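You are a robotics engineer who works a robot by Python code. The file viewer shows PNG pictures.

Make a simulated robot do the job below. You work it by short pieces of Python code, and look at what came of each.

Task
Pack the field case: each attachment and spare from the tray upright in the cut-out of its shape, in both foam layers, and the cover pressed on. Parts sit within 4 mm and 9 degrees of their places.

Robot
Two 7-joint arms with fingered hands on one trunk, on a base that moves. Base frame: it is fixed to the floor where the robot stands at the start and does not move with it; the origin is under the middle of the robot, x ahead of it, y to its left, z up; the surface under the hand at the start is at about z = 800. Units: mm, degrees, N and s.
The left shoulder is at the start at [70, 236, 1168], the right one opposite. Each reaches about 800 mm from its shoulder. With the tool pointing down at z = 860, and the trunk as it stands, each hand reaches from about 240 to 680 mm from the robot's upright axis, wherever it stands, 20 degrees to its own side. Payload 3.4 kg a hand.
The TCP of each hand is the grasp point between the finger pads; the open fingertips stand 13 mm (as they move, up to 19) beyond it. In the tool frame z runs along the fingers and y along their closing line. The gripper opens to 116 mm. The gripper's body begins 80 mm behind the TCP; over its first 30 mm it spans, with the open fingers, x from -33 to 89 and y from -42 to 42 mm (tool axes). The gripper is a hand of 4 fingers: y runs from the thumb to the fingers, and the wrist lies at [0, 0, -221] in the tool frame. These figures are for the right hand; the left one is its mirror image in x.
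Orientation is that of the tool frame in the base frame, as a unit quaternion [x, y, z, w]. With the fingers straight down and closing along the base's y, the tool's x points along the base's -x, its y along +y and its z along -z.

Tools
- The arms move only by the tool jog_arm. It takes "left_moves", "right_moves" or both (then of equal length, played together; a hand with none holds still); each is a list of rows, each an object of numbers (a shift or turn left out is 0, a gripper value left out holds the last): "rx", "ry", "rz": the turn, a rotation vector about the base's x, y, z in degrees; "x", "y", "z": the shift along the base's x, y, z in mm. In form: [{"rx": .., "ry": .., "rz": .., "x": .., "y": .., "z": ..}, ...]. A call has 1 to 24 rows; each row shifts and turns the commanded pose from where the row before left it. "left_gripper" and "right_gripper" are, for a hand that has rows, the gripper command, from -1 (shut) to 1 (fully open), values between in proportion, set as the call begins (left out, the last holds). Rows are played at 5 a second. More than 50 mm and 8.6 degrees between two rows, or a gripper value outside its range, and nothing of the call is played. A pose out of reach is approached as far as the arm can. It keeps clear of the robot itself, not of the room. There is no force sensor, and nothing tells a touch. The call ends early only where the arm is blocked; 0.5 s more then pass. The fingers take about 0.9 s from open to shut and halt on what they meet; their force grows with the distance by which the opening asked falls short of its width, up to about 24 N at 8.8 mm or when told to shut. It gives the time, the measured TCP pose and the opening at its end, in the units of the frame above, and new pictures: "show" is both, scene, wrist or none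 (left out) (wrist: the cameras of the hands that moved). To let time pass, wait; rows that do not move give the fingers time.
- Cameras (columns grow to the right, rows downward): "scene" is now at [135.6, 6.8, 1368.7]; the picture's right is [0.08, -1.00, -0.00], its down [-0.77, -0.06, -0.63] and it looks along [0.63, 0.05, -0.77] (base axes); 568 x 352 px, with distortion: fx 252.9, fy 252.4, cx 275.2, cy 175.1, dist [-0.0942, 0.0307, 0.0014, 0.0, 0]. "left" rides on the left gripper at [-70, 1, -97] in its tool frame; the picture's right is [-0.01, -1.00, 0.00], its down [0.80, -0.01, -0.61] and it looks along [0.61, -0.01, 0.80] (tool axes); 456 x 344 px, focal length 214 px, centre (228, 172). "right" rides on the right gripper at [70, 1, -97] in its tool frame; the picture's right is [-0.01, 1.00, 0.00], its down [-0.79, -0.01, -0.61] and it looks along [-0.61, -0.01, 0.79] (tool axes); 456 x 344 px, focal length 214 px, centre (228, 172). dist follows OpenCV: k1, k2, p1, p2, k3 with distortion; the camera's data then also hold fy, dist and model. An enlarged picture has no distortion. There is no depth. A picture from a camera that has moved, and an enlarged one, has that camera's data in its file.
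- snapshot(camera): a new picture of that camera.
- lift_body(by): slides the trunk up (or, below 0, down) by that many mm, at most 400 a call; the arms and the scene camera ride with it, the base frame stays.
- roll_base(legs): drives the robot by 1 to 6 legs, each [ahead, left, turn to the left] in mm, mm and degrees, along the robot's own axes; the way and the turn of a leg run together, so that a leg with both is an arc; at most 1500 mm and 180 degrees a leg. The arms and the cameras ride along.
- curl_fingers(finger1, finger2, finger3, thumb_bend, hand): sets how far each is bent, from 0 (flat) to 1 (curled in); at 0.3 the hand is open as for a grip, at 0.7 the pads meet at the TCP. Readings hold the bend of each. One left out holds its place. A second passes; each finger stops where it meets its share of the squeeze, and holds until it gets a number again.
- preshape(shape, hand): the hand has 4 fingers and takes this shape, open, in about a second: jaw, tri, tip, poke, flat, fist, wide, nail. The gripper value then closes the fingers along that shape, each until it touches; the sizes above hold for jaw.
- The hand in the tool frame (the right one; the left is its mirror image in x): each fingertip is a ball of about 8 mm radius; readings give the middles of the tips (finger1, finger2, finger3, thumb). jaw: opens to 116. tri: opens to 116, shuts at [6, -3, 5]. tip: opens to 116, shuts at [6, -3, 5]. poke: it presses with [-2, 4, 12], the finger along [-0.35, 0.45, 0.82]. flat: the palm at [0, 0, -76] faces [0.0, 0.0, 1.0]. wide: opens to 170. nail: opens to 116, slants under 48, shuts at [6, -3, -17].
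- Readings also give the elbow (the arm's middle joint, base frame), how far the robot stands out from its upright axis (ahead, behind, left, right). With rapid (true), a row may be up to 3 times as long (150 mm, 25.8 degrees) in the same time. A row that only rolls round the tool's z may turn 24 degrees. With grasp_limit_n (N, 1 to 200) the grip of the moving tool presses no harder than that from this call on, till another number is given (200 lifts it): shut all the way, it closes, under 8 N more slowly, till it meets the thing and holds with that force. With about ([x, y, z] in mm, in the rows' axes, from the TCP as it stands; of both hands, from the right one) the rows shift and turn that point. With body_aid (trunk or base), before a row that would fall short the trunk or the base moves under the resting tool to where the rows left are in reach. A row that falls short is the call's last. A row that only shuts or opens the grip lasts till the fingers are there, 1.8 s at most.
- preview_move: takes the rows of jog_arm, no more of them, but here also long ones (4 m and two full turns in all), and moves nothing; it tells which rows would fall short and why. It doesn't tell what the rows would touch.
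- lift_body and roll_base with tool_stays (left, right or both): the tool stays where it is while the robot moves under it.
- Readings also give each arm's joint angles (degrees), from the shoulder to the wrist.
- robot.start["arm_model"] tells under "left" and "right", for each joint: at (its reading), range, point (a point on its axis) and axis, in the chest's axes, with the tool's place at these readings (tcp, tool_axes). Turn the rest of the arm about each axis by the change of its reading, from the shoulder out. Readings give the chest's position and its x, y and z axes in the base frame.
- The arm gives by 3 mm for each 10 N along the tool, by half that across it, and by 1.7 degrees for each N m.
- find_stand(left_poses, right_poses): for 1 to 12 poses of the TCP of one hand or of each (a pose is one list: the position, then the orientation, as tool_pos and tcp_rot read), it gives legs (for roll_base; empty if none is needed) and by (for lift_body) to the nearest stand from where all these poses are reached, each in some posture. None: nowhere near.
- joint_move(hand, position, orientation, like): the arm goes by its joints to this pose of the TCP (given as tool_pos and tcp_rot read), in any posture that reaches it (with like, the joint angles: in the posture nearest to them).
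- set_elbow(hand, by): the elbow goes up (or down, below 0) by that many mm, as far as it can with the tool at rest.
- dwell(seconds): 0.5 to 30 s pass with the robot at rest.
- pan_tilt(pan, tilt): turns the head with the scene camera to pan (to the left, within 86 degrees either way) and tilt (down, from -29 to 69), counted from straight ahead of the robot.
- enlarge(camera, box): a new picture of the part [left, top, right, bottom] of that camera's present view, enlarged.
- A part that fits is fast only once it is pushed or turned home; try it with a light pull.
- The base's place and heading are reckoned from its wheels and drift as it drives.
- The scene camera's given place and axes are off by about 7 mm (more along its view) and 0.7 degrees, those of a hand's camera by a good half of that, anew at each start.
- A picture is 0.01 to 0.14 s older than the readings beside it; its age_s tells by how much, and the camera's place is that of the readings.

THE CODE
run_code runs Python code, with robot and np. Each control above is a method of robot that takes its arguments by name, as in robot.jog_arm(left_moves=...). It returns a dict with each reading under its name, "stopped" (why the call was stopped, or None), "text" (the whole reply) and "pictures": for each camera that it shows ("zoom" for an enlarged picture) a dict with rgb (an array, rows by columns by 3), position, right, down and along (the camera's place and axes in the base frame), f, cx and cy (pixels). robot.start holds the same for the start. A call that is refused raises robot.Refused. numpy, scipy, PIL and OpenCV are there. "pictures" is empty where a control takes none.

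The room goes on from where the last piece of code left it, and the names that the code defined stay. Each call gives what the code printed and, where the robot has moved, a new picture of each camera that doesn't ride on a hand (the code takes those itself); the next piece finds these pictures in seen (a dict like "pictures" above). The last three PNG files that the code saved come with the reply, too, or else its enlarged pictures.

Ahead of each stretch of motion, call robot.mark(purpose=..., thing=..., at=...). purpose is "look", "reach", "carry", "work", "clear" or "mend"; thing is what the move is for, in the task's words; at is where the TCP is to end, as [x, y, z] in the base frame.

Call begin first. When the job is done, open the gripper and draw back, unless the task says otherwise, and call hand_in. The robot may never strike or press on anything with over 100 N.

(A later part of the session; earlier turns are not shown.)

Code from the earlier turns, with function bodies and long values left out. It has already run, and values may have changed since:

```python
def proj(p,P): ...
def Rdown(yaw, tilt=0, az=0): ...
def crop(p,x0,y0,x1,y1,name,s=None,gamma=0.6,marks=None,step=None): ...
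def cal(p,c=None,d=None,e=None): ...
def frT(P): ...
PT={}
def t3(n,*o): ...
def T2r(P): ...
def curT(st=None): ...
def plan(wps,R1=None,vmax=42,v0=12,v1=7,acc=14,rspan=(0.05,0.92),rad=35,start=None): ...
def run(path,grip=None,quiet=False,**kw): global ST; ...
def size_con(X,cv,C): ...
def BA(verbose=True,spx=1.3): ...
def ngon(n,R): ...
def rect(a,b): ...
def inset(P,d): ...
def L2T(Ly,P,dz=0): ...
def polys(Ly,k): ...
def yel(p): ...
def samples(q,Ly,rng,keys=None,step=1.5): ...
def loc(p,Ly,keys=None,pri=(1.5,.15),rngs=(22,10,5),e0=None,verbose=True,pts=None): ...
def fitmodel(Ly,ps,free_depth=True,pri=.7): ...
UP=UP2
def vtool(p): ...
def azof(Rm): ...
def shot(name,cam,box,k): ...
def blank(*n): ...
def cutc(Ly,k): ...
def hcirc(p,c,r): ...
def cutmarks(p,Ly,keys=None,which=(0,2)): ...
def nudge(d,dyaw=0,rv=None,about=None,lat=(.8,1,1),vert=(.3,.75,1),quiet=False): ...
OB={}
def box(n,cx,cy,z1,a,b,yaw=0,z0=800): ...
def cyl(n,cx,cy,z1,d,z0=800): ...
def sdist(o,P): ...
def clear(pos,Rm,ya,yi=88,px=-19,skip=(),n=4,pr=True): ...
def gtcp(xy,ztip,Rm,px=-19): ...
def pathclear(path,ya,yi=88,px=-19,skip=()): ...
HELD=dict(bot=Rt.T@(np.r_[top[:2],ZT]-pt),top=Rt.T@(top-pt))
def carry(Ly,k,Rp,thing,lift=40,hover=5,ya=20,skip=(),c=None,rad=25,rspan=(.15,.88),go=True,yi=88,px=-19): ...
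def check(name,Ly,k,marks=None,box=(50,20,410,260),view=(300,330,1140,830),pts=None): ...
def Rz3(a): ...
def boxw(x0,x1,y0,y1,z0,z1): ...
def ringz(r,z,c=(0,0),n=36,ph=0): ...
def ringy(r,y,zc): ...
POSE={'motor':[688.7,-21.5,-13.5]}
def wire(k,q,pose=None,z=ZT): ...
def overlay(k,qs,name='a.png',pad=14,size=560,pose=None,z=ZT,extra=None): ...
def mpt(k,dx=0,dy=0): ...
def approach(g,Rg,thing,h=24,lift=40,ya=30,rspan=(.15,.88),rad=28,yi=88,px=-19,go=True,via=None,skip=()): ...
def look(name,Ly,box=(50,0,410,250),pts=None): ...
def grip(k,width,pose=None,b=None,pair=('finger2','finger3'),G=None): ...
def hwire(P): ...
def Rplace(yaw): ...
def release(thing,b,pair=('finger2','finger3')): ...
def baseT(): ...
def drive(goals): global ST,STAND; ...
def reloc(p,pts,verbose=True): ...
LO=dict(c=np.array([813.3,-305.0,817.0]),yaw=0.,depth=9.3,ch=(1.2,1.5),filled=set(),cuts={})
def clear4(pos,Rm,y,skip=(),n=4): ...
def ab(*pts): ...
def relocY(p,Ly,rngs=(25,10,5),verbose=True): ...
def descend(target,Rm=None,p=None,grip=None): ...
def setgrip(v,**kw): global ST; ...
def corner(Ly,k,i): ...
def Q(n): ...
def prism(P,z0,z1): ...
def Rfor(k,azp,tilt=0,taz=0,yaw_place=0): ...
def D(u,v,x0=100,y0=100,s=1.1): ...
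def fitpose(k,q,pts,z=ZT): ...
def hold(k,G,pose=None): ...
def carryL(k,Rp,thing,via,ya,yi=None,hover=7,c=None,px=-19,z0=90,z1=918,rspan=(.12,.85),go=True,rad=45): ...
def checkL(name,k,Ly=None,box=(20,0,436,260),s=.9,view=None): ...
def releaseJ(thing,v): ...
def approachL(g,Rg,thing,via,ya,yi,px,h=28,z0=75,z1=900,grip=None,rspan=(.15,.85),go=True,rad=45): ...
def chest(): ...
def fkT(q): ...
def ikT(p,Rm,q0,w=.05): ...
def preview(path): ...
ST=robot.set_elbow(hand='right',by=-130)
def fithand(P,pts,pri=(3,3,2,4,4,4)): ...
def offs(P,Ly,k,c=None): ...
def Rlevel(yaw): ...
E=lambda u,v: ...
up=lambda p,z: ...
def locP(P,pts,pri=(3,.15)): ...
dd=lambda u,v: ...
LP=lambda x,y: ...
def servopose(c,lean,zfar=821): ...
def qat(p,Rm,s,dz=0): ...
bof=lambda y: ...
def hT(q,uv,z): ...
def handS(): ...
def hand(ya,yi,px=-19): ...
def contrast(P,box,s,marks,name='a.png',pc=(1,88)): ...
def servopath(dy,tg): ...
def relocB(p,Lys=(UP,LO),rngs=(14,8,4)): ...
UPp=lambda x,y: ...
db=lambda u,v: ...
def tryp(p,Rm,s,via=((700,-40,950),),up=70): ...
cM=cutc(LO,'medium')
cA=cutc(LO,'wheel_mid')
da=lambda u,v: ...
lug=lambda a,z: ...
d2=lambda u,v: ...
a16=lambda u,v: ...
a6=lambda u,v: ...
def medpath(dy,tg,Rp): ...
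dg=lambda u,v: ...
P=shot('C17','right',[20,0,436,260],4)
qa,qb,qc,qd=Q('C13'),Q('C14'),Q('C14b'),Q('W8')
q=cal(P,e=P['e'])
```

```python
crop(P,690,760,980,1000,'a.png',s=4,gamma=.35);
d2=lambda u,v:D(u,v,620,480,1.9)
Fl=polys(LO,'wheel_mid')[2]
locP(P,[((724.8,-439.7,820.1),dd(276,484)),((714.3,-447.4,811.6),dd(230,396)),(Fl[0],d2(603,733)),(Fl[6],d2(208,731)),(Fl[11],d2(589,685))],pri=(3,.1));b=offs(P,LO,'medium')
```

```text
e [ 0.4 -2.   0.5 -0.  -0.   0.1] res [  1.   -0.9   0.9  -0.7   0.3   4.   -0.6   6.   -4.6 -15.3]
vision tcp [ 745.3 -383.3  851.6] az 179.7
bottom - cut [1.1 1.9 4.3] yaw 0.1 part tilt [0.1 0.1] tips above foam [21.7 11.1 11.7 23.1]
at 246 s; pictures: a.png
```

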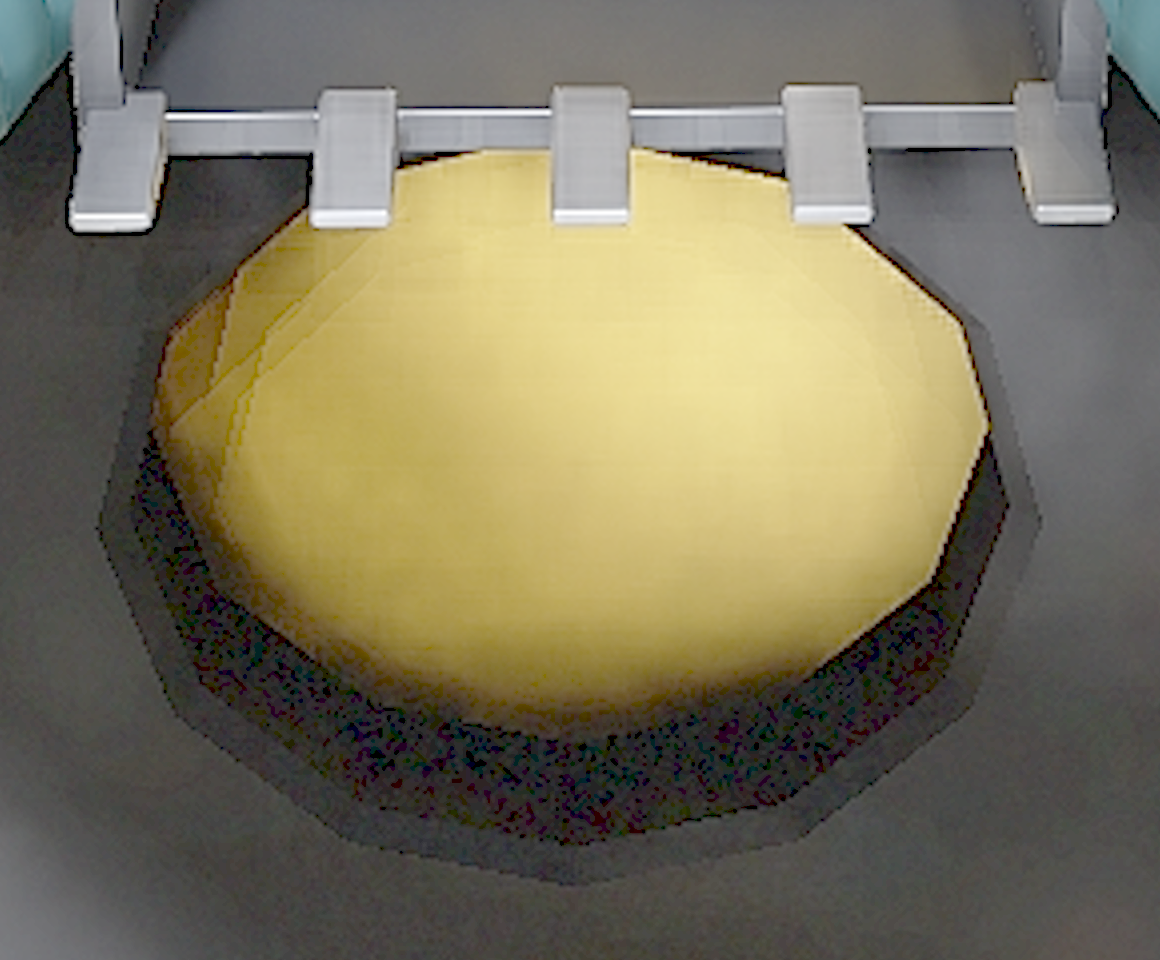

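```python
nudge([-1.4,-1.9,-10.0])
P2=shot('C17b','right',[20,0,436,260],4);P2['e']=P['e'].copy();offs(P2,LO,'medium')
crop(P2,280,300,1400,1000,'a.png',s=1.25,gamma=.5,marks=cutmarks(P2,LO,which=(0,))+hwire(P2));
```

```text
t 246.6 tcp [ 743.7 -384.4  842.6] az 179.7 zaxis [-12.4  -0.5] gap 29.6 bend [0.6, 0.56, 0.57, 0.61] stopped None
 tips tool [[19.0, 23.3, 4.9], [-19.6, 28.6, 7.2], [-19.1, -26.0, 7.3], [19.3, -22.6, 4.1]] q [61.2, 133.6, -128.9, 61.9, -36.6, 67.5, 82.9]
 err [-1.3  1.2 -0.9] [0. 0. 0.]
bottom - cut [-1.3  1.  -6. ] yaw 0.0 part tilt [0.1 0. ] tips above foam [11.4  0.8  1.4 12.7]
at 247 s; pictures: scene, a.png
```

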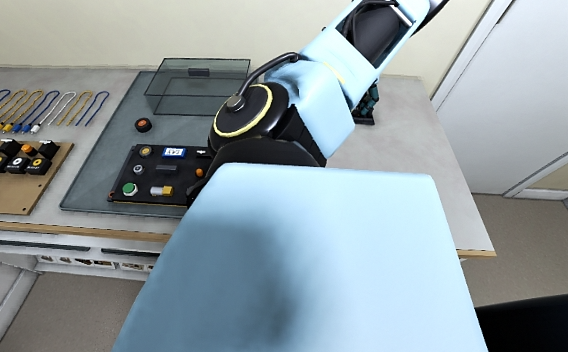

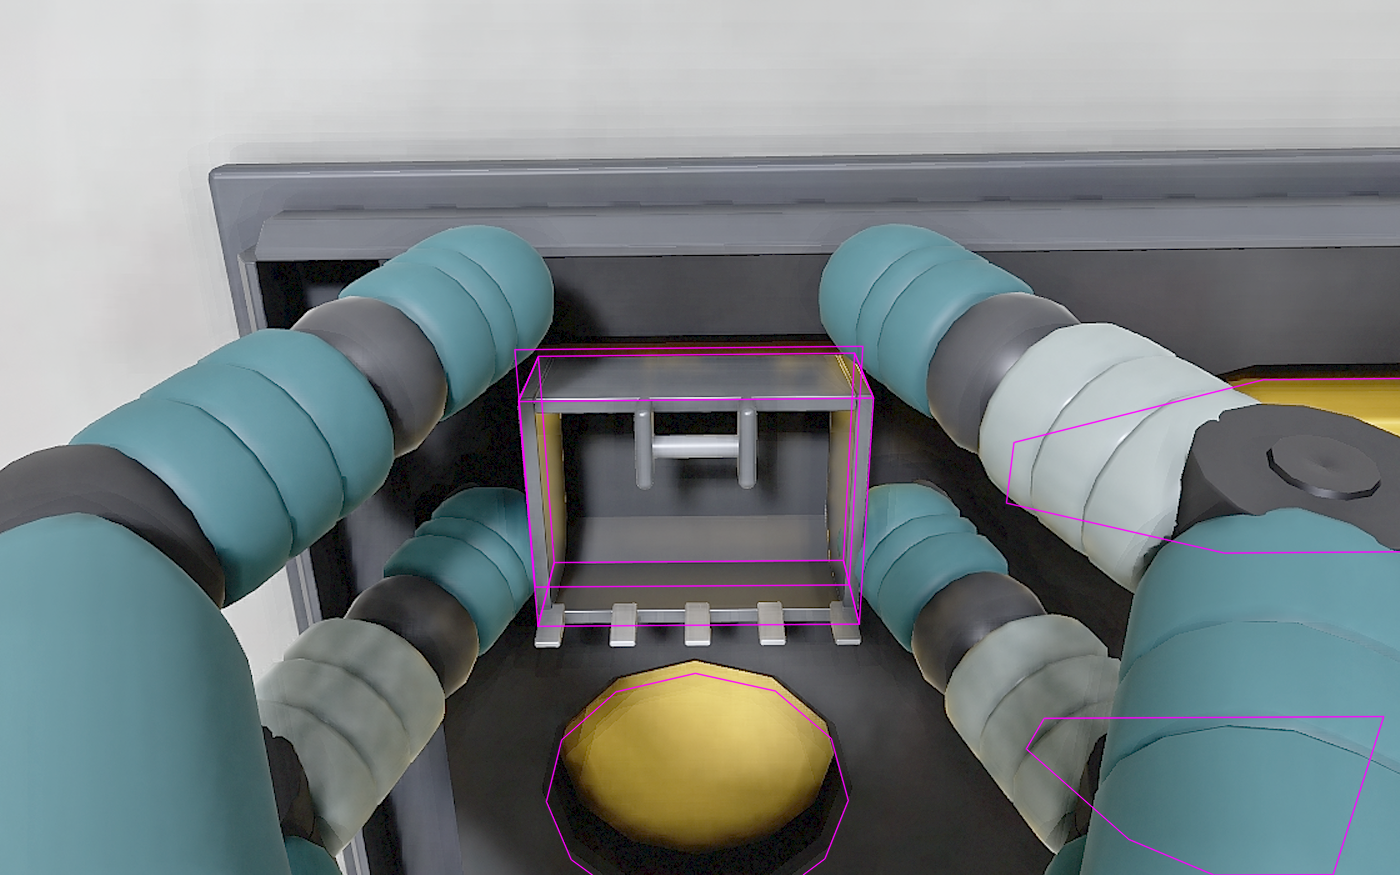

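```python
release('medium bucket',bof(34))
P3=shot('C17c','right',[20,0,436,260],4);P3['e']=P['e'].copy()
LO['filled'].add('medium');box('medium',cM[0],cM[1],838,32,42)
print(ST['text'][:1500])
```

```text
t 247.6 tcp [ 743.6 -384.3  842.9] az 179.7 zaxis [-12.3  -0.5] gap 29.6 bend [0.6, 0.52, 0.52, 0.61] stopped None
 tips tool [[19.0, 23.3, 4.9], [-19.2, 34.2, 5.9], [-19.2, -34.1, 5.3], [19.3, -22.6, 4.1]] q [61.1, 133.6, -128.9, 62.0, -36.6, 67.5, 82.9]
clock: 247.6
left_tool_pos: [-94.1, 252.4, 1072.5]
left_tcp_rot: [-0.659, 0.752, 0.0, -0.001]
left_finger_gap: 115.9
left_shape: jaw
left_bend: [0.3, 0.3, 0.3, 0.3]
left_fingertips: [[-19.0, 66.4, 5.4], [19.0, 65.8, 5.1], [19.3, -66.7, 4.9], [-19.0, -65.9, 5.0]]
left_joint angles: [93.3, 45.5, -67.9, 97.1, -84.2, 113.9, -36.7]
left_elbow: [-321.3, 92.2, 1168.3]
right_tool_pos: [686.9, -469.3, 842.9]
right_tcp_rot: [0.064, 0.992, 0.002, -0.108]
right_finger_gap: 29.6
right_shape: fingers
right_bend: [0.6, 0.52, 0.52, 0.61]
right_fingertips: [[19.0, 23.3, 4.9], [-19.2, 34.2, 5.9], [-19.2, -34.1, 5.3], [19.3, -22.6, 4.1]]
right_joint angles: [61.1, 133.6, -128.9, 62.0, -36.6, 67.5, 82.9]
right_elbow: [484.3, -389.6, 1213.3]
trunk travel left (down, up): [-652.0, 288.0]
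robot x, y, heading: [50.7, -238.6, 82.5]
stands out: [564.0, 263.0, 485.0, 755.0]
chest position: [51.3, -239.7, 1145.7]
chest axes: [[0.1307, 0.9914, -0.0007], [-0.9914, 0.1307, 0.0011], [0.0012, 0.0005, 1.0]]
head pan, tilt: [-85.9, 56.0]
at 248 s; pictures: scene, b.png
```

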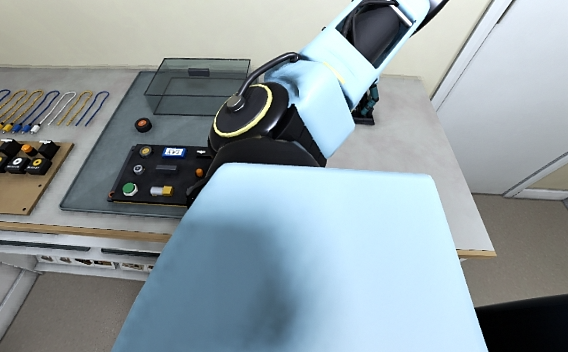

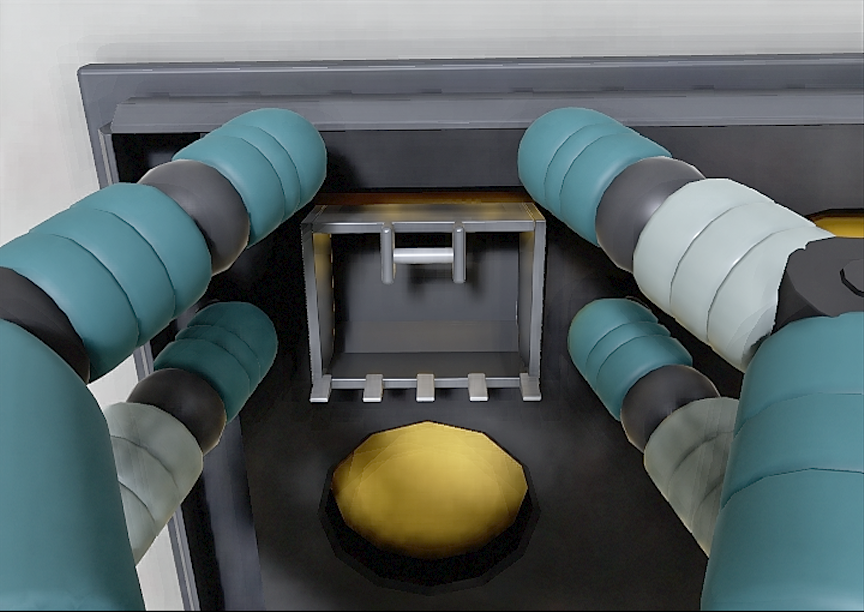

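```python
TIPS=np.array(ST['right_fingertips']);POSE['wheel']=[662,235,0];cyl('wheelA',662,235,824.5,43.5)
Rg=Rdown(-168);g=np.array([662,235,819.0+5.3]);clear(g,Rg,31,31,n=4)
p0,R0=curT();hov=g+[0,0,27]
path=plan([p0-R0[:,2]*75+[-6,3,0],[748,-170,928],[655,30,915],np.r_[hov[:2],890],hov],Rg,v0=7,v1=4,acc=13,vmax=48,rad=70,rspan=(.2,.8));pathclear(path,None);preview(path+[(g,Rg)])
```

```text
[(6.3, 'wheelA', 'act+'), (6.8, 'tray', 'act+'), (15.1, 'cover', 'act-'), (48.6, 'strips', 'idle+')]
path clearance [4.4, 8.3, 27.2, 52.3, 68.4, 65.9, 52.1, 55.6, 36.9, 26.1, 25.9, 29.4, 33.1, 32.2, 28.7, 24.8, 21.8, 18.9, 16.1] (14.2, 'wheelA', 'th')
20 rows; every row is in reach
at 248 s; pictures: scene
```

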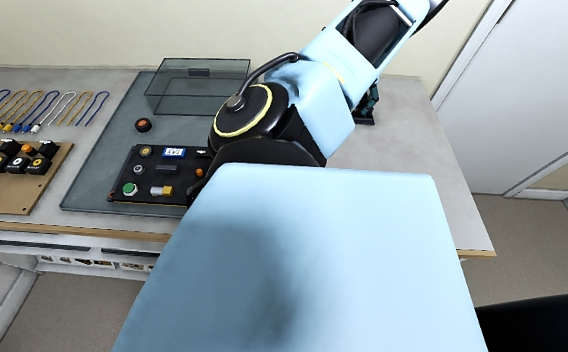

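```python
robot.mark(purpose='reach',thing='big wheel',at=T2r(g).tolist());run(path)
H=shot('H18','right',[20,0,436,260],4);H['e']=np.zeros(6);q=cal(H)
overlay('wheel',[q],size=800,pad=20)
crop(H,0,0,1664,1040,'b.png',s=.8,marks=wire('wheel',q)+cutmarks(H,UP,which=(0,))+[proj(q,frT(w)) for w in boxw(718,800,200,228.5,804.2,881)]);
```

```text
t 251.8 tcp [661.1 236.1 852.6] az -167.9 zaxis [-0.2 -0. ] gap 29.6 bend [0.6, 0.52, 0.52, 0.61] stopped None
 tips tool [[19.0, 23.3, 4.9], [-19.2, 34.2, 5.9], [-19.2, -34.1, 5.3], [19.3, -22.6, 4.1]] q [-58.9, 124.8, 12.8, 59.1, -43.6, 60.9, 146.6]
 err [-0.9  1.1  1.3] [-0.   0.2  0.1]
crop origin 638.0 352.0 scale 2.133
at 252 s; pictures: scene, a.png, b.png
```

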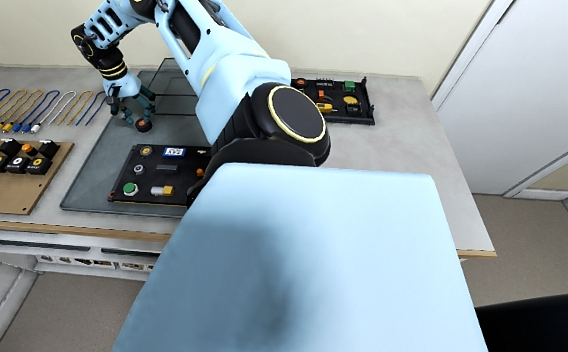

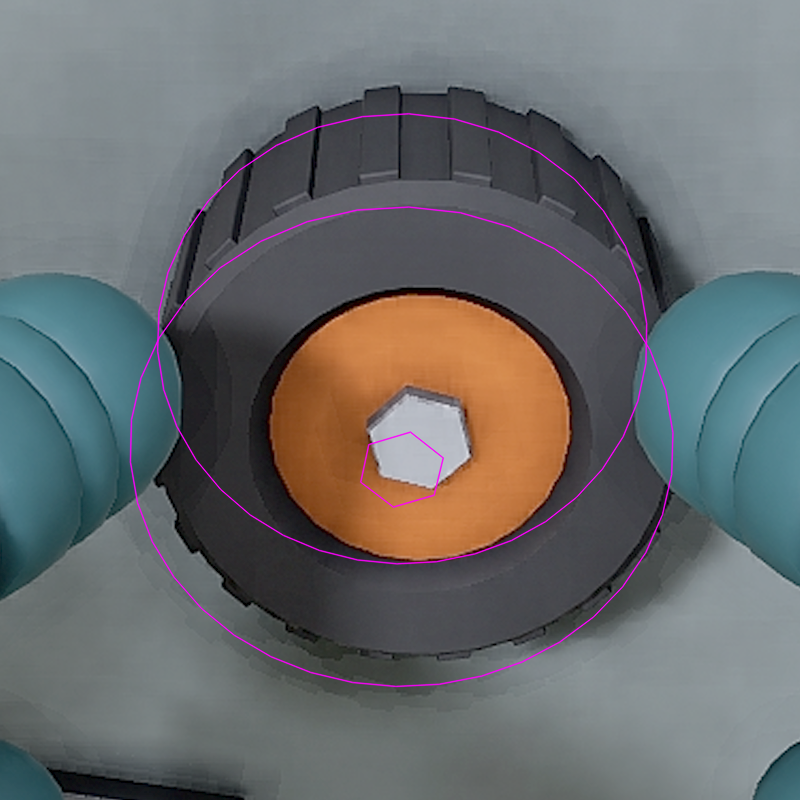

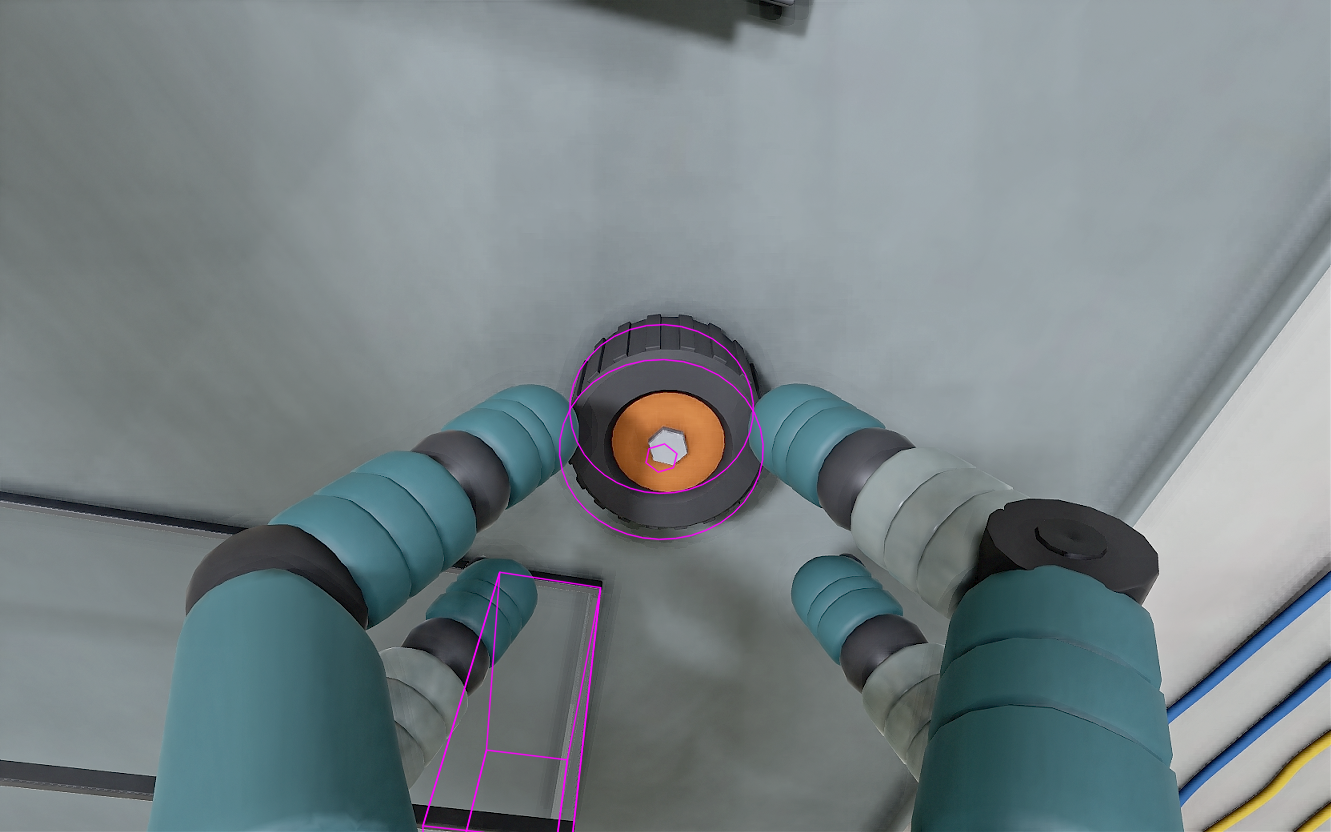

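```python
xy=hT(q,D(420,441,638,352,2.133),824.8);print(xy);POSE['wheel']=[xy[0],xy[1],0];cyl('wheelA',xy[0],xy[1],824.5,43.5)
g=np.r_[xy[:2],824.0];pt,Rt=vtool(H);p0,R0=curT();preview([(p0+g-pt,R0)])
SL=shot('S9L','scene',[285,68,385,130],6);SU=shot('S9U','scene',[100,135,215,210],6)
crop(SL,0,0,600,372,'a.png',s=2.2);crop(SU,0,0,690,450,'b.png',s=1.9);
```

```text
[659.  235.9 824.8]
1 rows; every row is in reach
at 252 s; pictures: scene, a.png, b.png
```

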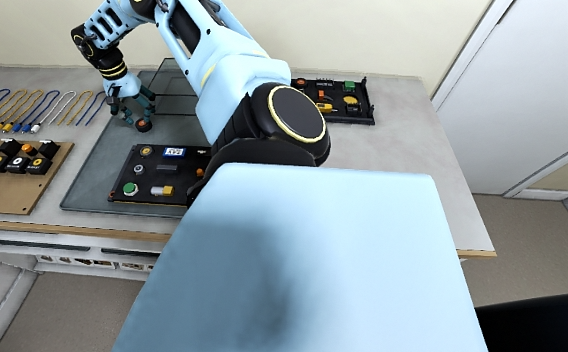

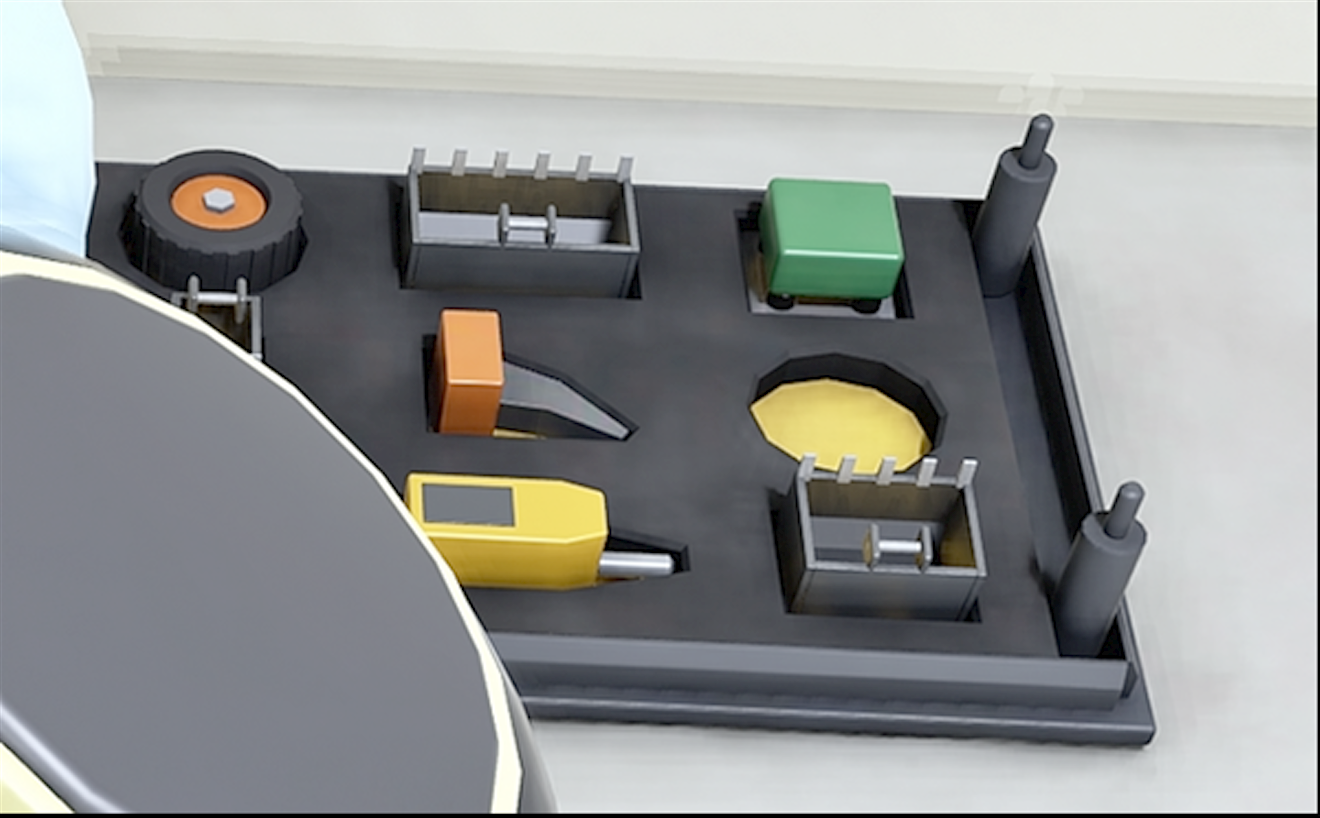

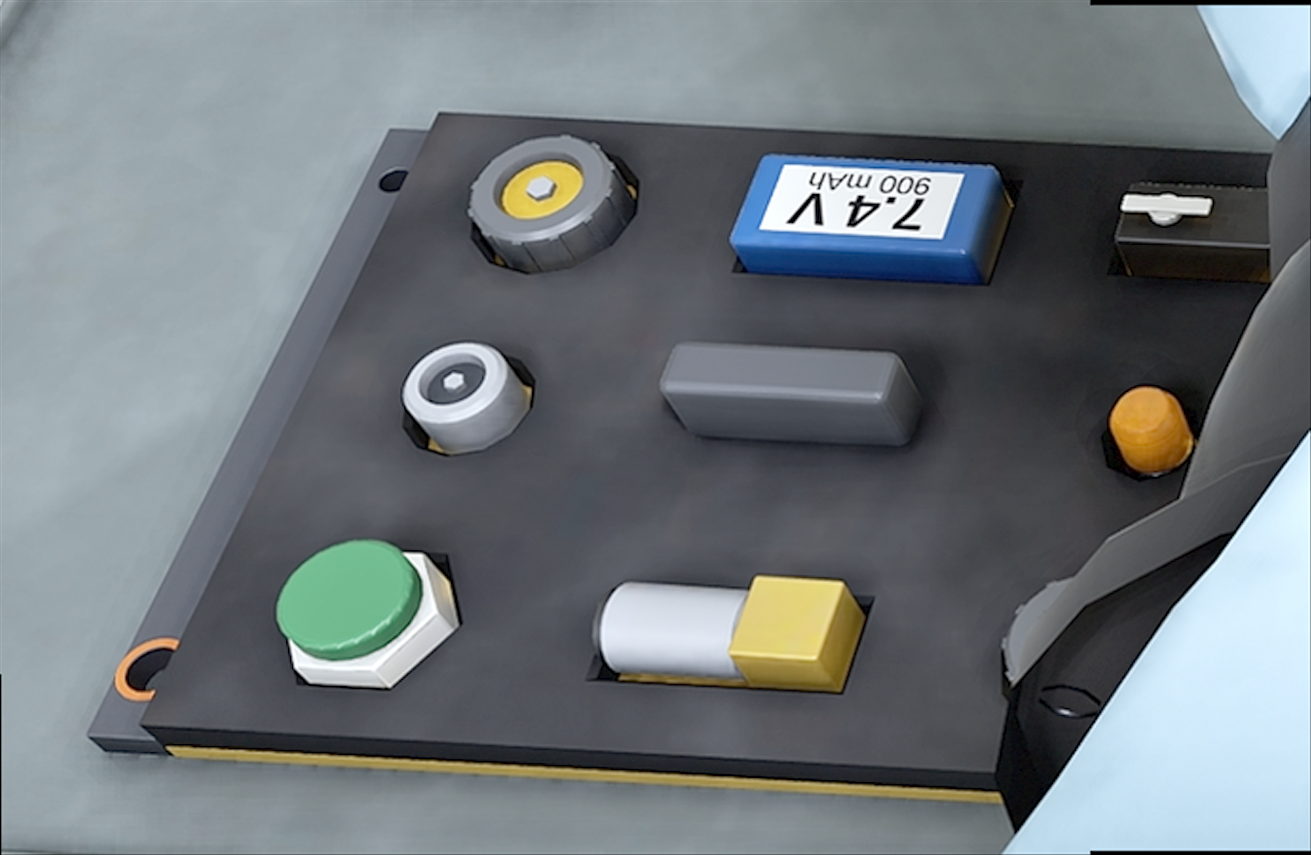

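```python
descend(g,None,H,grip=-.19)
G=shot('G18','right',[20,0,436,260],4);G['e']=np.zeros(6);qg=cal(G)
overlay('wheel',[qg],size=800,pad=60)
pt,Rt=vtool(G);print(pt)
```

```text
shift [ -3.2  -0.1 -28. ] turn [0. 0. 0.]
t 253.5 tcp [659.2 234.4 824.7] az -167.9 zaxis [-0.1 -0. ] gap 46.4 bend [0.54, 0.53, 0.53, 0.54] stopped None
 tips tool [[18.7, 31.0, 5.2], [-19.6, 31.8, 4.8], [-18.4, -31.4, 4.7], [18.6, -30.6, 5.4]] q [-64.4, 125.3, 14.3, 58.0, -41.8, 57.4, 145.9]
 err [ 1.3 -1.5  0.1] [ 0.  -0.1  0. ]
crop origin 589.0 367.0 scale 1.584
[660.2 234.8 823.9]
at 254 s; pictures: scene, a.png
```

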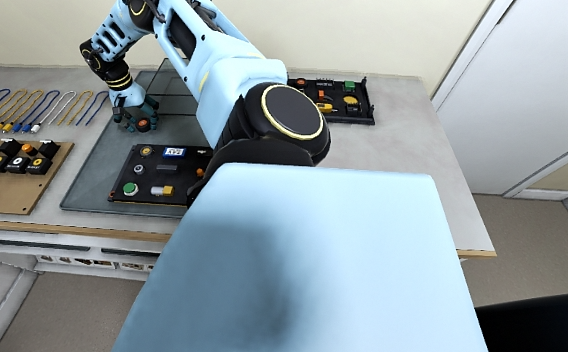

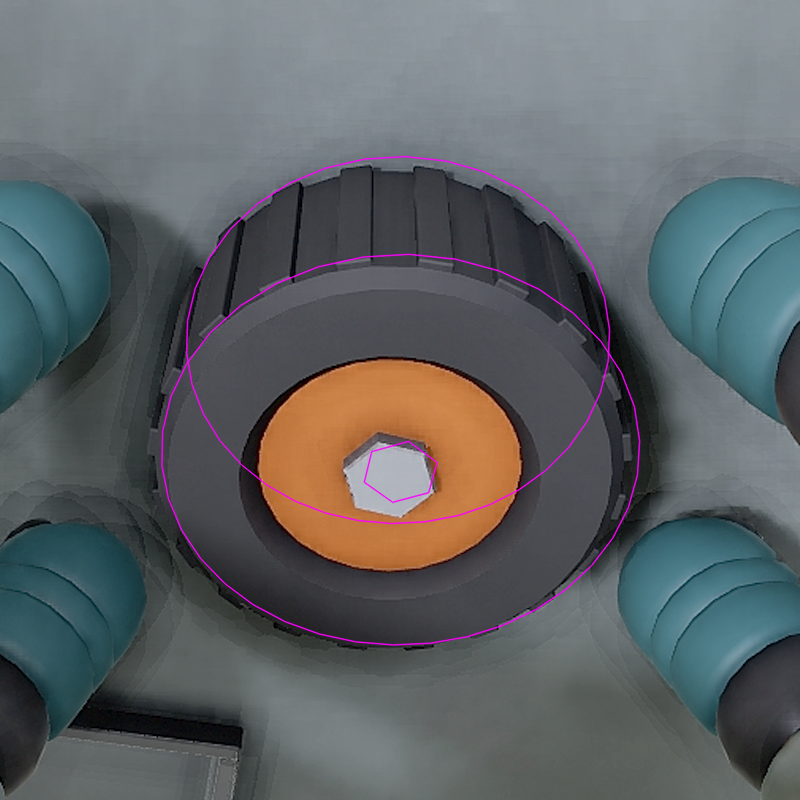

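```python
setgrip(-1,grasp_limit_n=20)
TIPS=np.array(ST['right_fingertips']);hold('wheel',G);HELD['bot'][:2]=[0,0];del OB['wheelA']
G2=shot('G18b','right',[20,0,436,260],4)
crop(G2,560,330,1130,900,'a.png',s=1.5,marks=hwire(G2));
Rp=Rdown(-180);tgt=cA+[0,0,6.5]-Rp@HELD['bot'];p0,_=curT();print(tgt);clear(tgt-[0,0,11],Rp,30,30,n=5)
path=plan([p0+[-2,0,70],[655,30,918],[765,-170,930],np.r_[tgt[:2]+[0,5],905],tgt],Rp,v0=7,v1=4,acc=13,vmax=48,rad=65,rspan=(.2,.8));pathclear(path,None);preview(path+[(tgt-[0,0,11],Rp)])
pts=np.array([p+Rm@HELD['bot'] for p,Rm in path]);print('part clearance',[round(min(sdist(o,pts[i:i+1])[0] for n,o in OB.items())) for i in range(len(pts))])
```

```text
t 254.8 tcp [659.4 234.3 824.5] az -167.9 zaxis [-0.1 -0. ] gap 23.6 bend [0.61, 0.62, 0.63, 0.62] stopped None
 tips tool [[18.9, 21.2, 5.5], [-19.6, 20.3, 4.6], [-19.2, -19.1, 3.4], [19.0, -20.0, 3.7]] q [-64.4, 125.3, 14.2, 58.0, -41.9, 57.4, 145.9]
held [ 1.   1.3 19.7]
[ 811.6 -384.3  847.2]
[(1.9, 'case', 'act+'), (14.9, 'compactor', 'act-'), (16.3, 'medium', 'idle-'), (19.7, 'wide', 'act+'), (33.6, 'hammer', 'idle+')]
path clearance [8.9, 18.7, 23.9, 29.8, 33.7, 36.8, 38.2, 34.8, 28.3, 27.7, 33.0, 56.2, 54.7, 55.0, 66.8, 62.3, 50.1, 32.4, 18.4, 12.9] (11.6, 'case', 'f3')
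21 rows; every row is in reach
part clearance [7, 26, 54, 62, 62, 64, 61, 50, 34, 30, 63, 52, 57, 65, 61, 65, 50, 26, 10, 6]
at 255 s; pictures: scene, a.png
```

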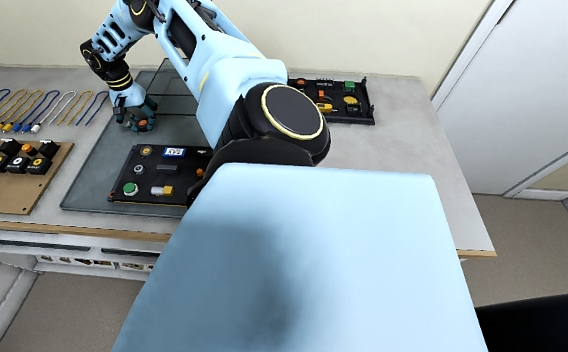

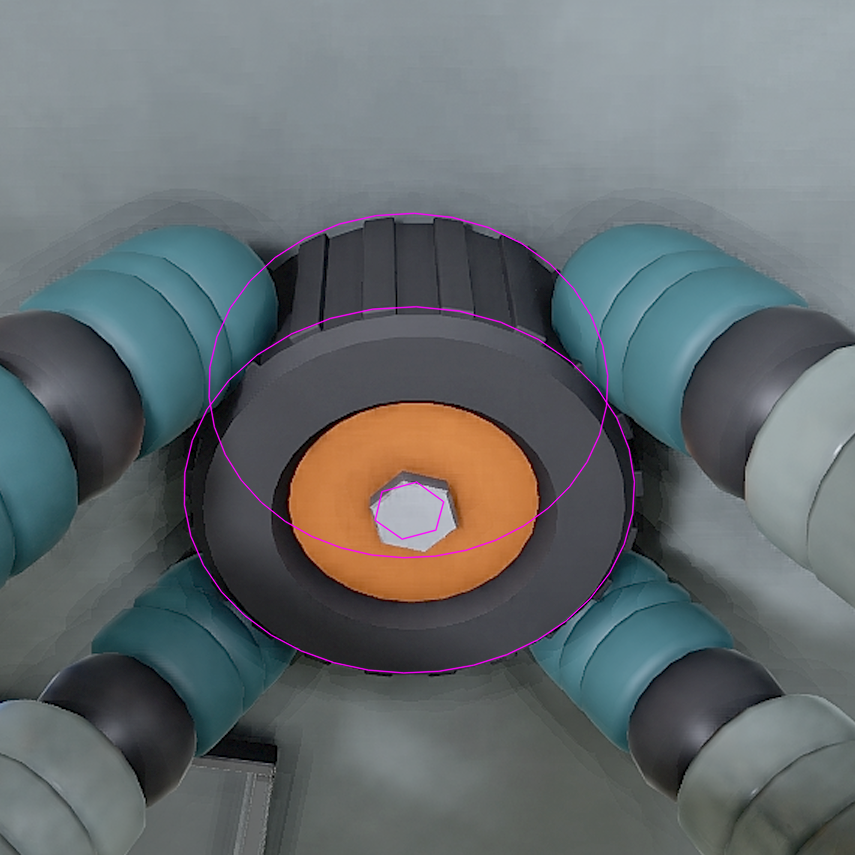

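```python
HELD['bot'][:2]=[-.3,.4]
robot.mark(purpose='carry',thing='big wheel',at=T2r(tgt-[0,0,11]).tolist());run(path)
P=shot('C18','right',[20,0,436,260],4);P['e']=np.zeros(6)
crop(P,280,0,1400,900,'a.png',s=1.15,gamma=.5,marks=cutmarks(P,LO,which=(0,))+hwire(P));offs(P,LO,'wheel_mid')
```

```text
t 259.4 tcp [ 812.2 -383.9  847. ] az -180.0 zaxis [0.1 0.1] gap 22.1 bend [0.62, 0.63, 0.63, 0.63] stopped None
 tips tool [[19.0, 18.9, 4.4], [-18.5, 18.6, 4.0], [-18.3, -17.5, 4.4], [19.9, -17.5, 3.1]] q [67.8, 132.4, -126.3, 53.6, -41.0, 61.8, 82.4]
 err [ 0.5  0.4 -0.2] [ 0.1 -0.1  0. ]
bottom - cut [0.7 1.2 6.3] yaw -12.0 part tilt [-0.2 -0.1] tips above foam [13.6 14.1 13.6 14.8]
at 259 s; pictures: scene, a.png
```

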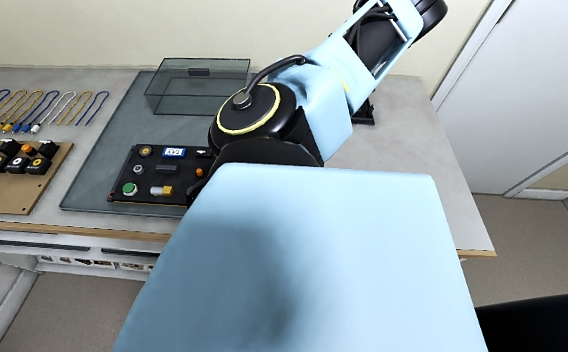

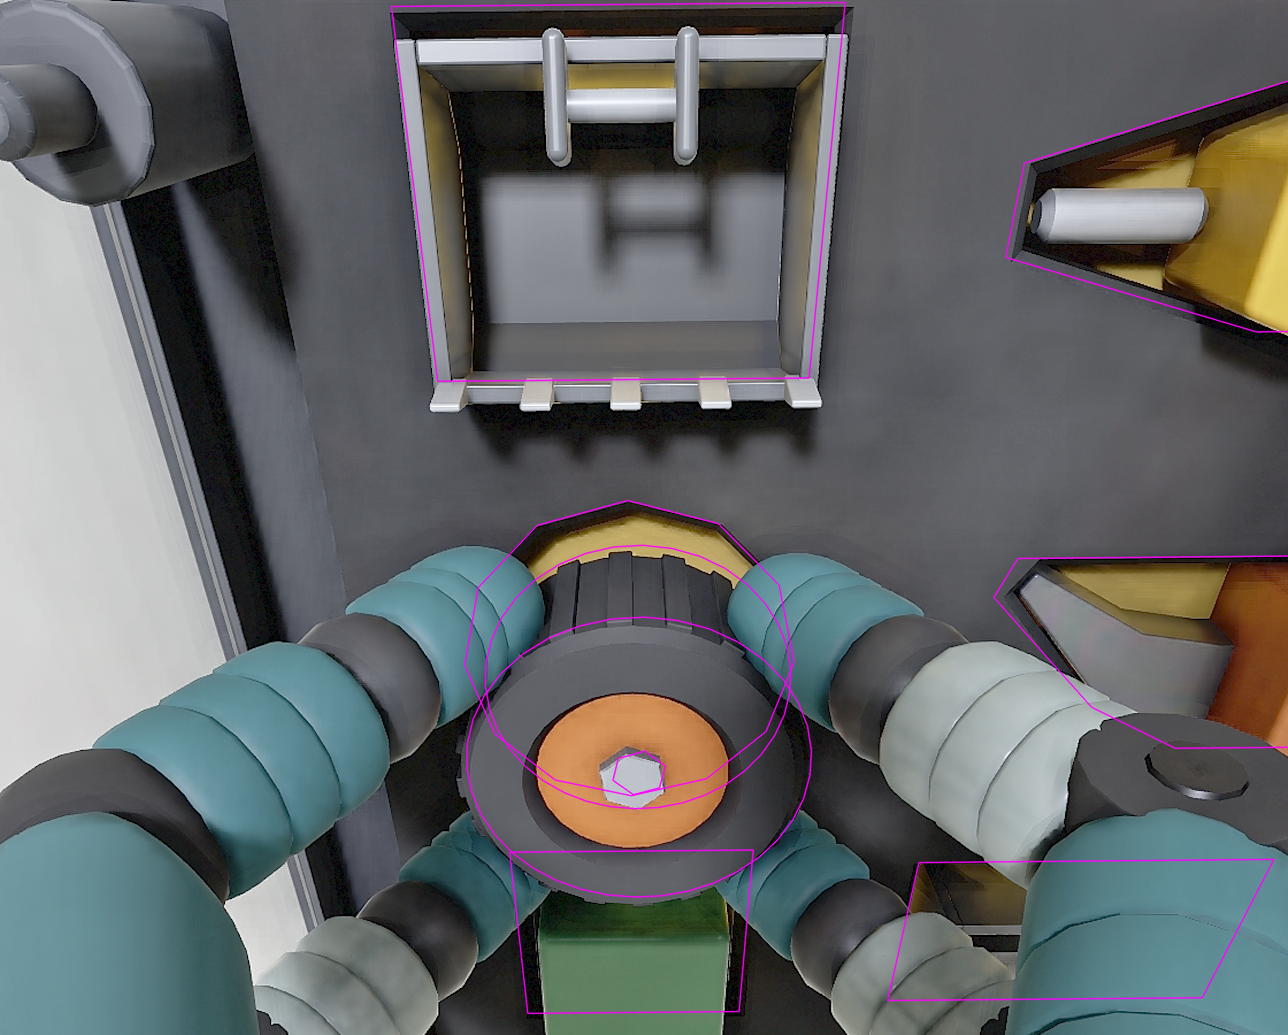

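```python
HELD['bot']=np.array([-.6,-.4,19.2])
nudge([-1,-.3,-11.2])
P2=shot('C18b','right',[20,0,436,260],4);P2['e']=P['e'].copy();offs(P2,LO,'wheel_mid')
crop(P2,280,0,1400,900,'a.png',s=1.15,gamma=.5,marks=cutmarks(P2,LO,which=(0,))+hwire(P2));
```

```text
t 261.6 tcp [ 810.9 -383.7  834.5] az -180.0 zaxis [0.1 0. ] gap 22.1 bend [0.62, 0.63, 0.63, 0.63] stopped None
 tips tool [[19.0, 18.9, 4.4], [-18.5, 18.6, 4.0], [-18.3, -17.5, 4.4], [19.9, -17.5, 3.1]] q [69.4, 131.8, -128.0, 53.2, -41.2, 60.7, 82.4]
 err [-0.2  0.5 -1.3] [-0.1 -0.  -0. ]
bottom - cut [-0.2 -0.1 -5.3] yaw -12.0 part tilt [-0.1  0. ] tips above foam [1.4 1.9 1.5 2.7]
at 262 s; pictures: scene, a.png
```

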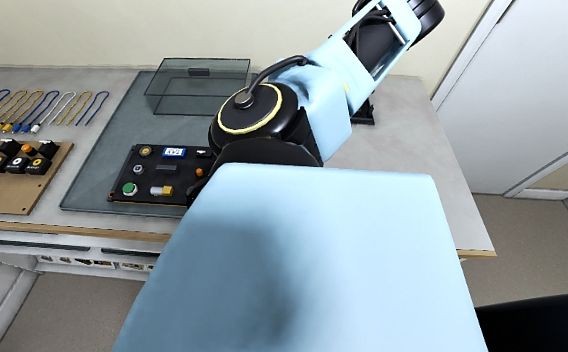

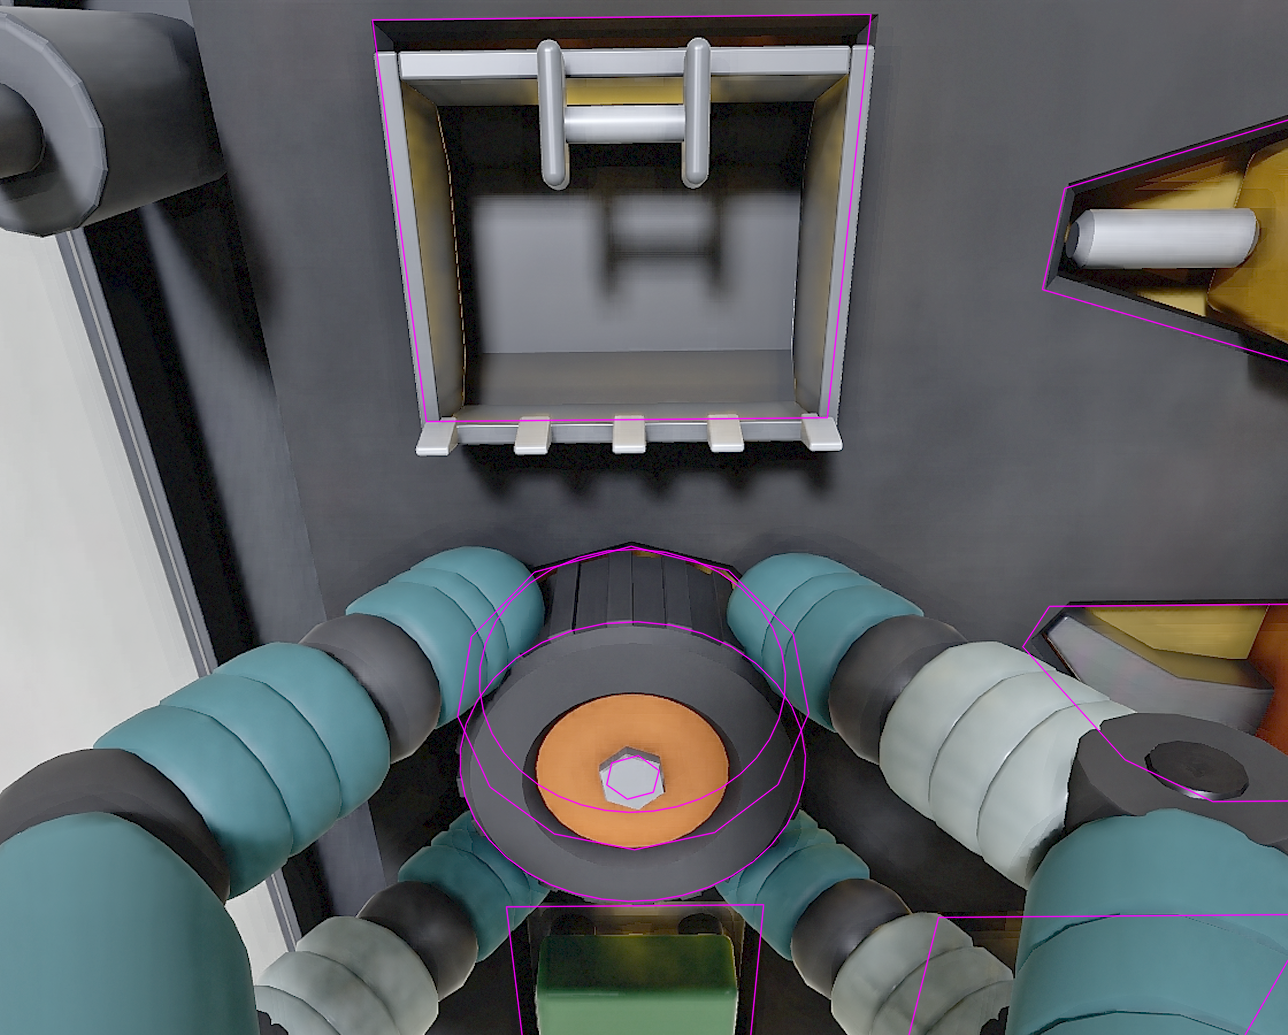

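```python
robot.mark(purpose='clear',thing='big wheel',at=ST['right_tool_pos']);setgrip(-.31)
P3=shot('C18c','right',[20,0,436,260],4);P3['e']=P['e'].copy();q=cal(P3,e=P3['e'])
crop(P3,480,380,1200,900,'a.png',s=1.7,gamma=.5,marks=wire('wheel',q,[cA[0],cA[1],0],z=LO['c'][2]-LO['depth']));
LO['filled'].add('wheel_mid');cyl('wheel_mid',cA[0],cA[1],832,43.5)
```

```text
t 262.7 tcp [ 810.8 -383.7  834.9] az 179.9 zaxis [0.1 0. ] gap 41.3 bend [0.56, 0.56, 0.56, 0.56] stopped None
 tips tool [[19.8, 28.8, 5.2], [-19.4, 29.1, 5.1], [-19.3, -29.5, 5.0], [19.4, -27.7, 4.6]] q [69.3, 131.9, -128.0, 53.3, -41.1, 60.7, 82.4]
at 263 s; pictures: scene, a.png
```

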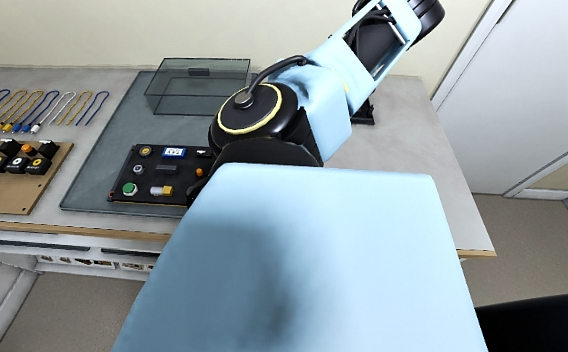

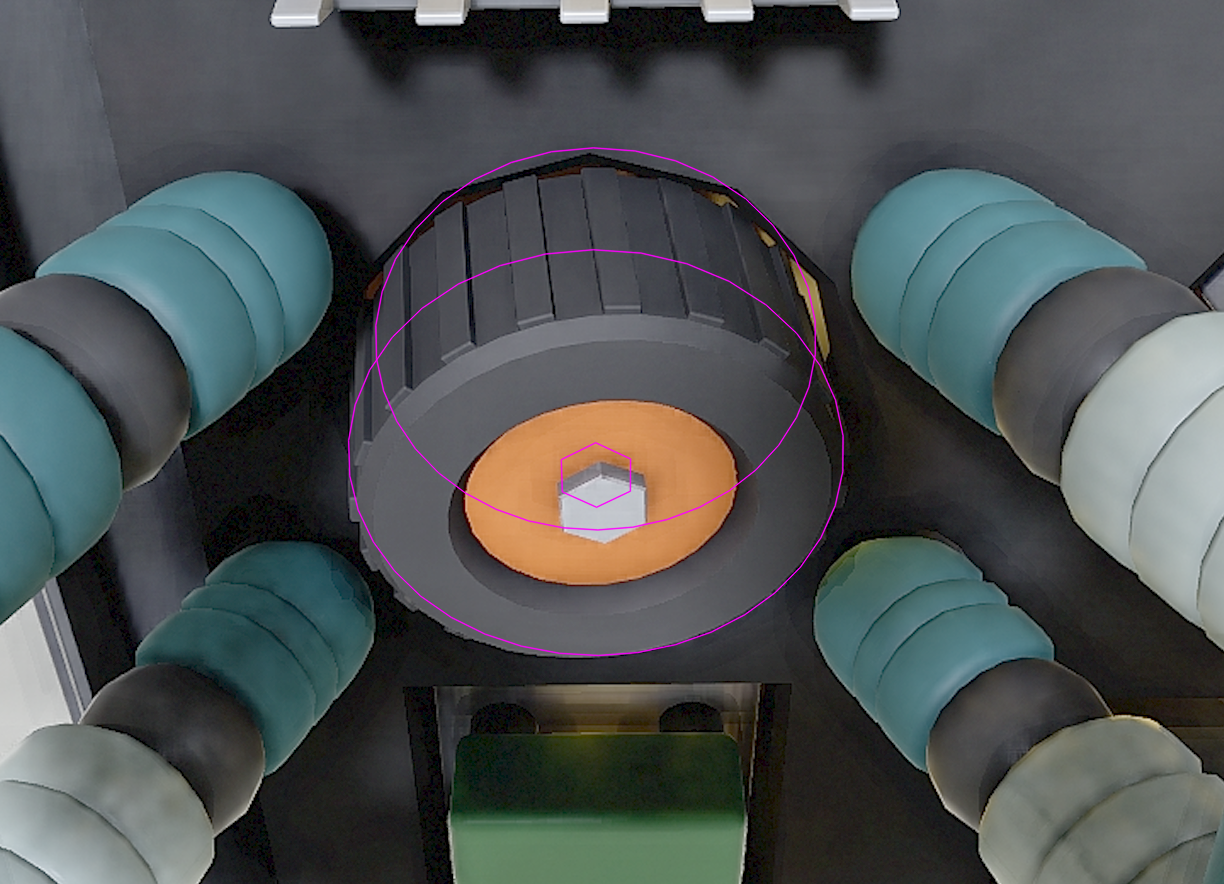

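```python
P4=shot('C18d','right',[140,100,320,230],6);P4['e']=P['e'].copy();q=cal(P4,e=P4['e'])
crop(P4,0,0,1080,780,'a.png',s=1.2,gamma=.5);print(P4.get('age_s'))
crop(P2,480,380,1200,900,'b.png',s=1.7,gamma=.5);
```

```text
0.109
at 263 s; pictures: a.png, b.png
```

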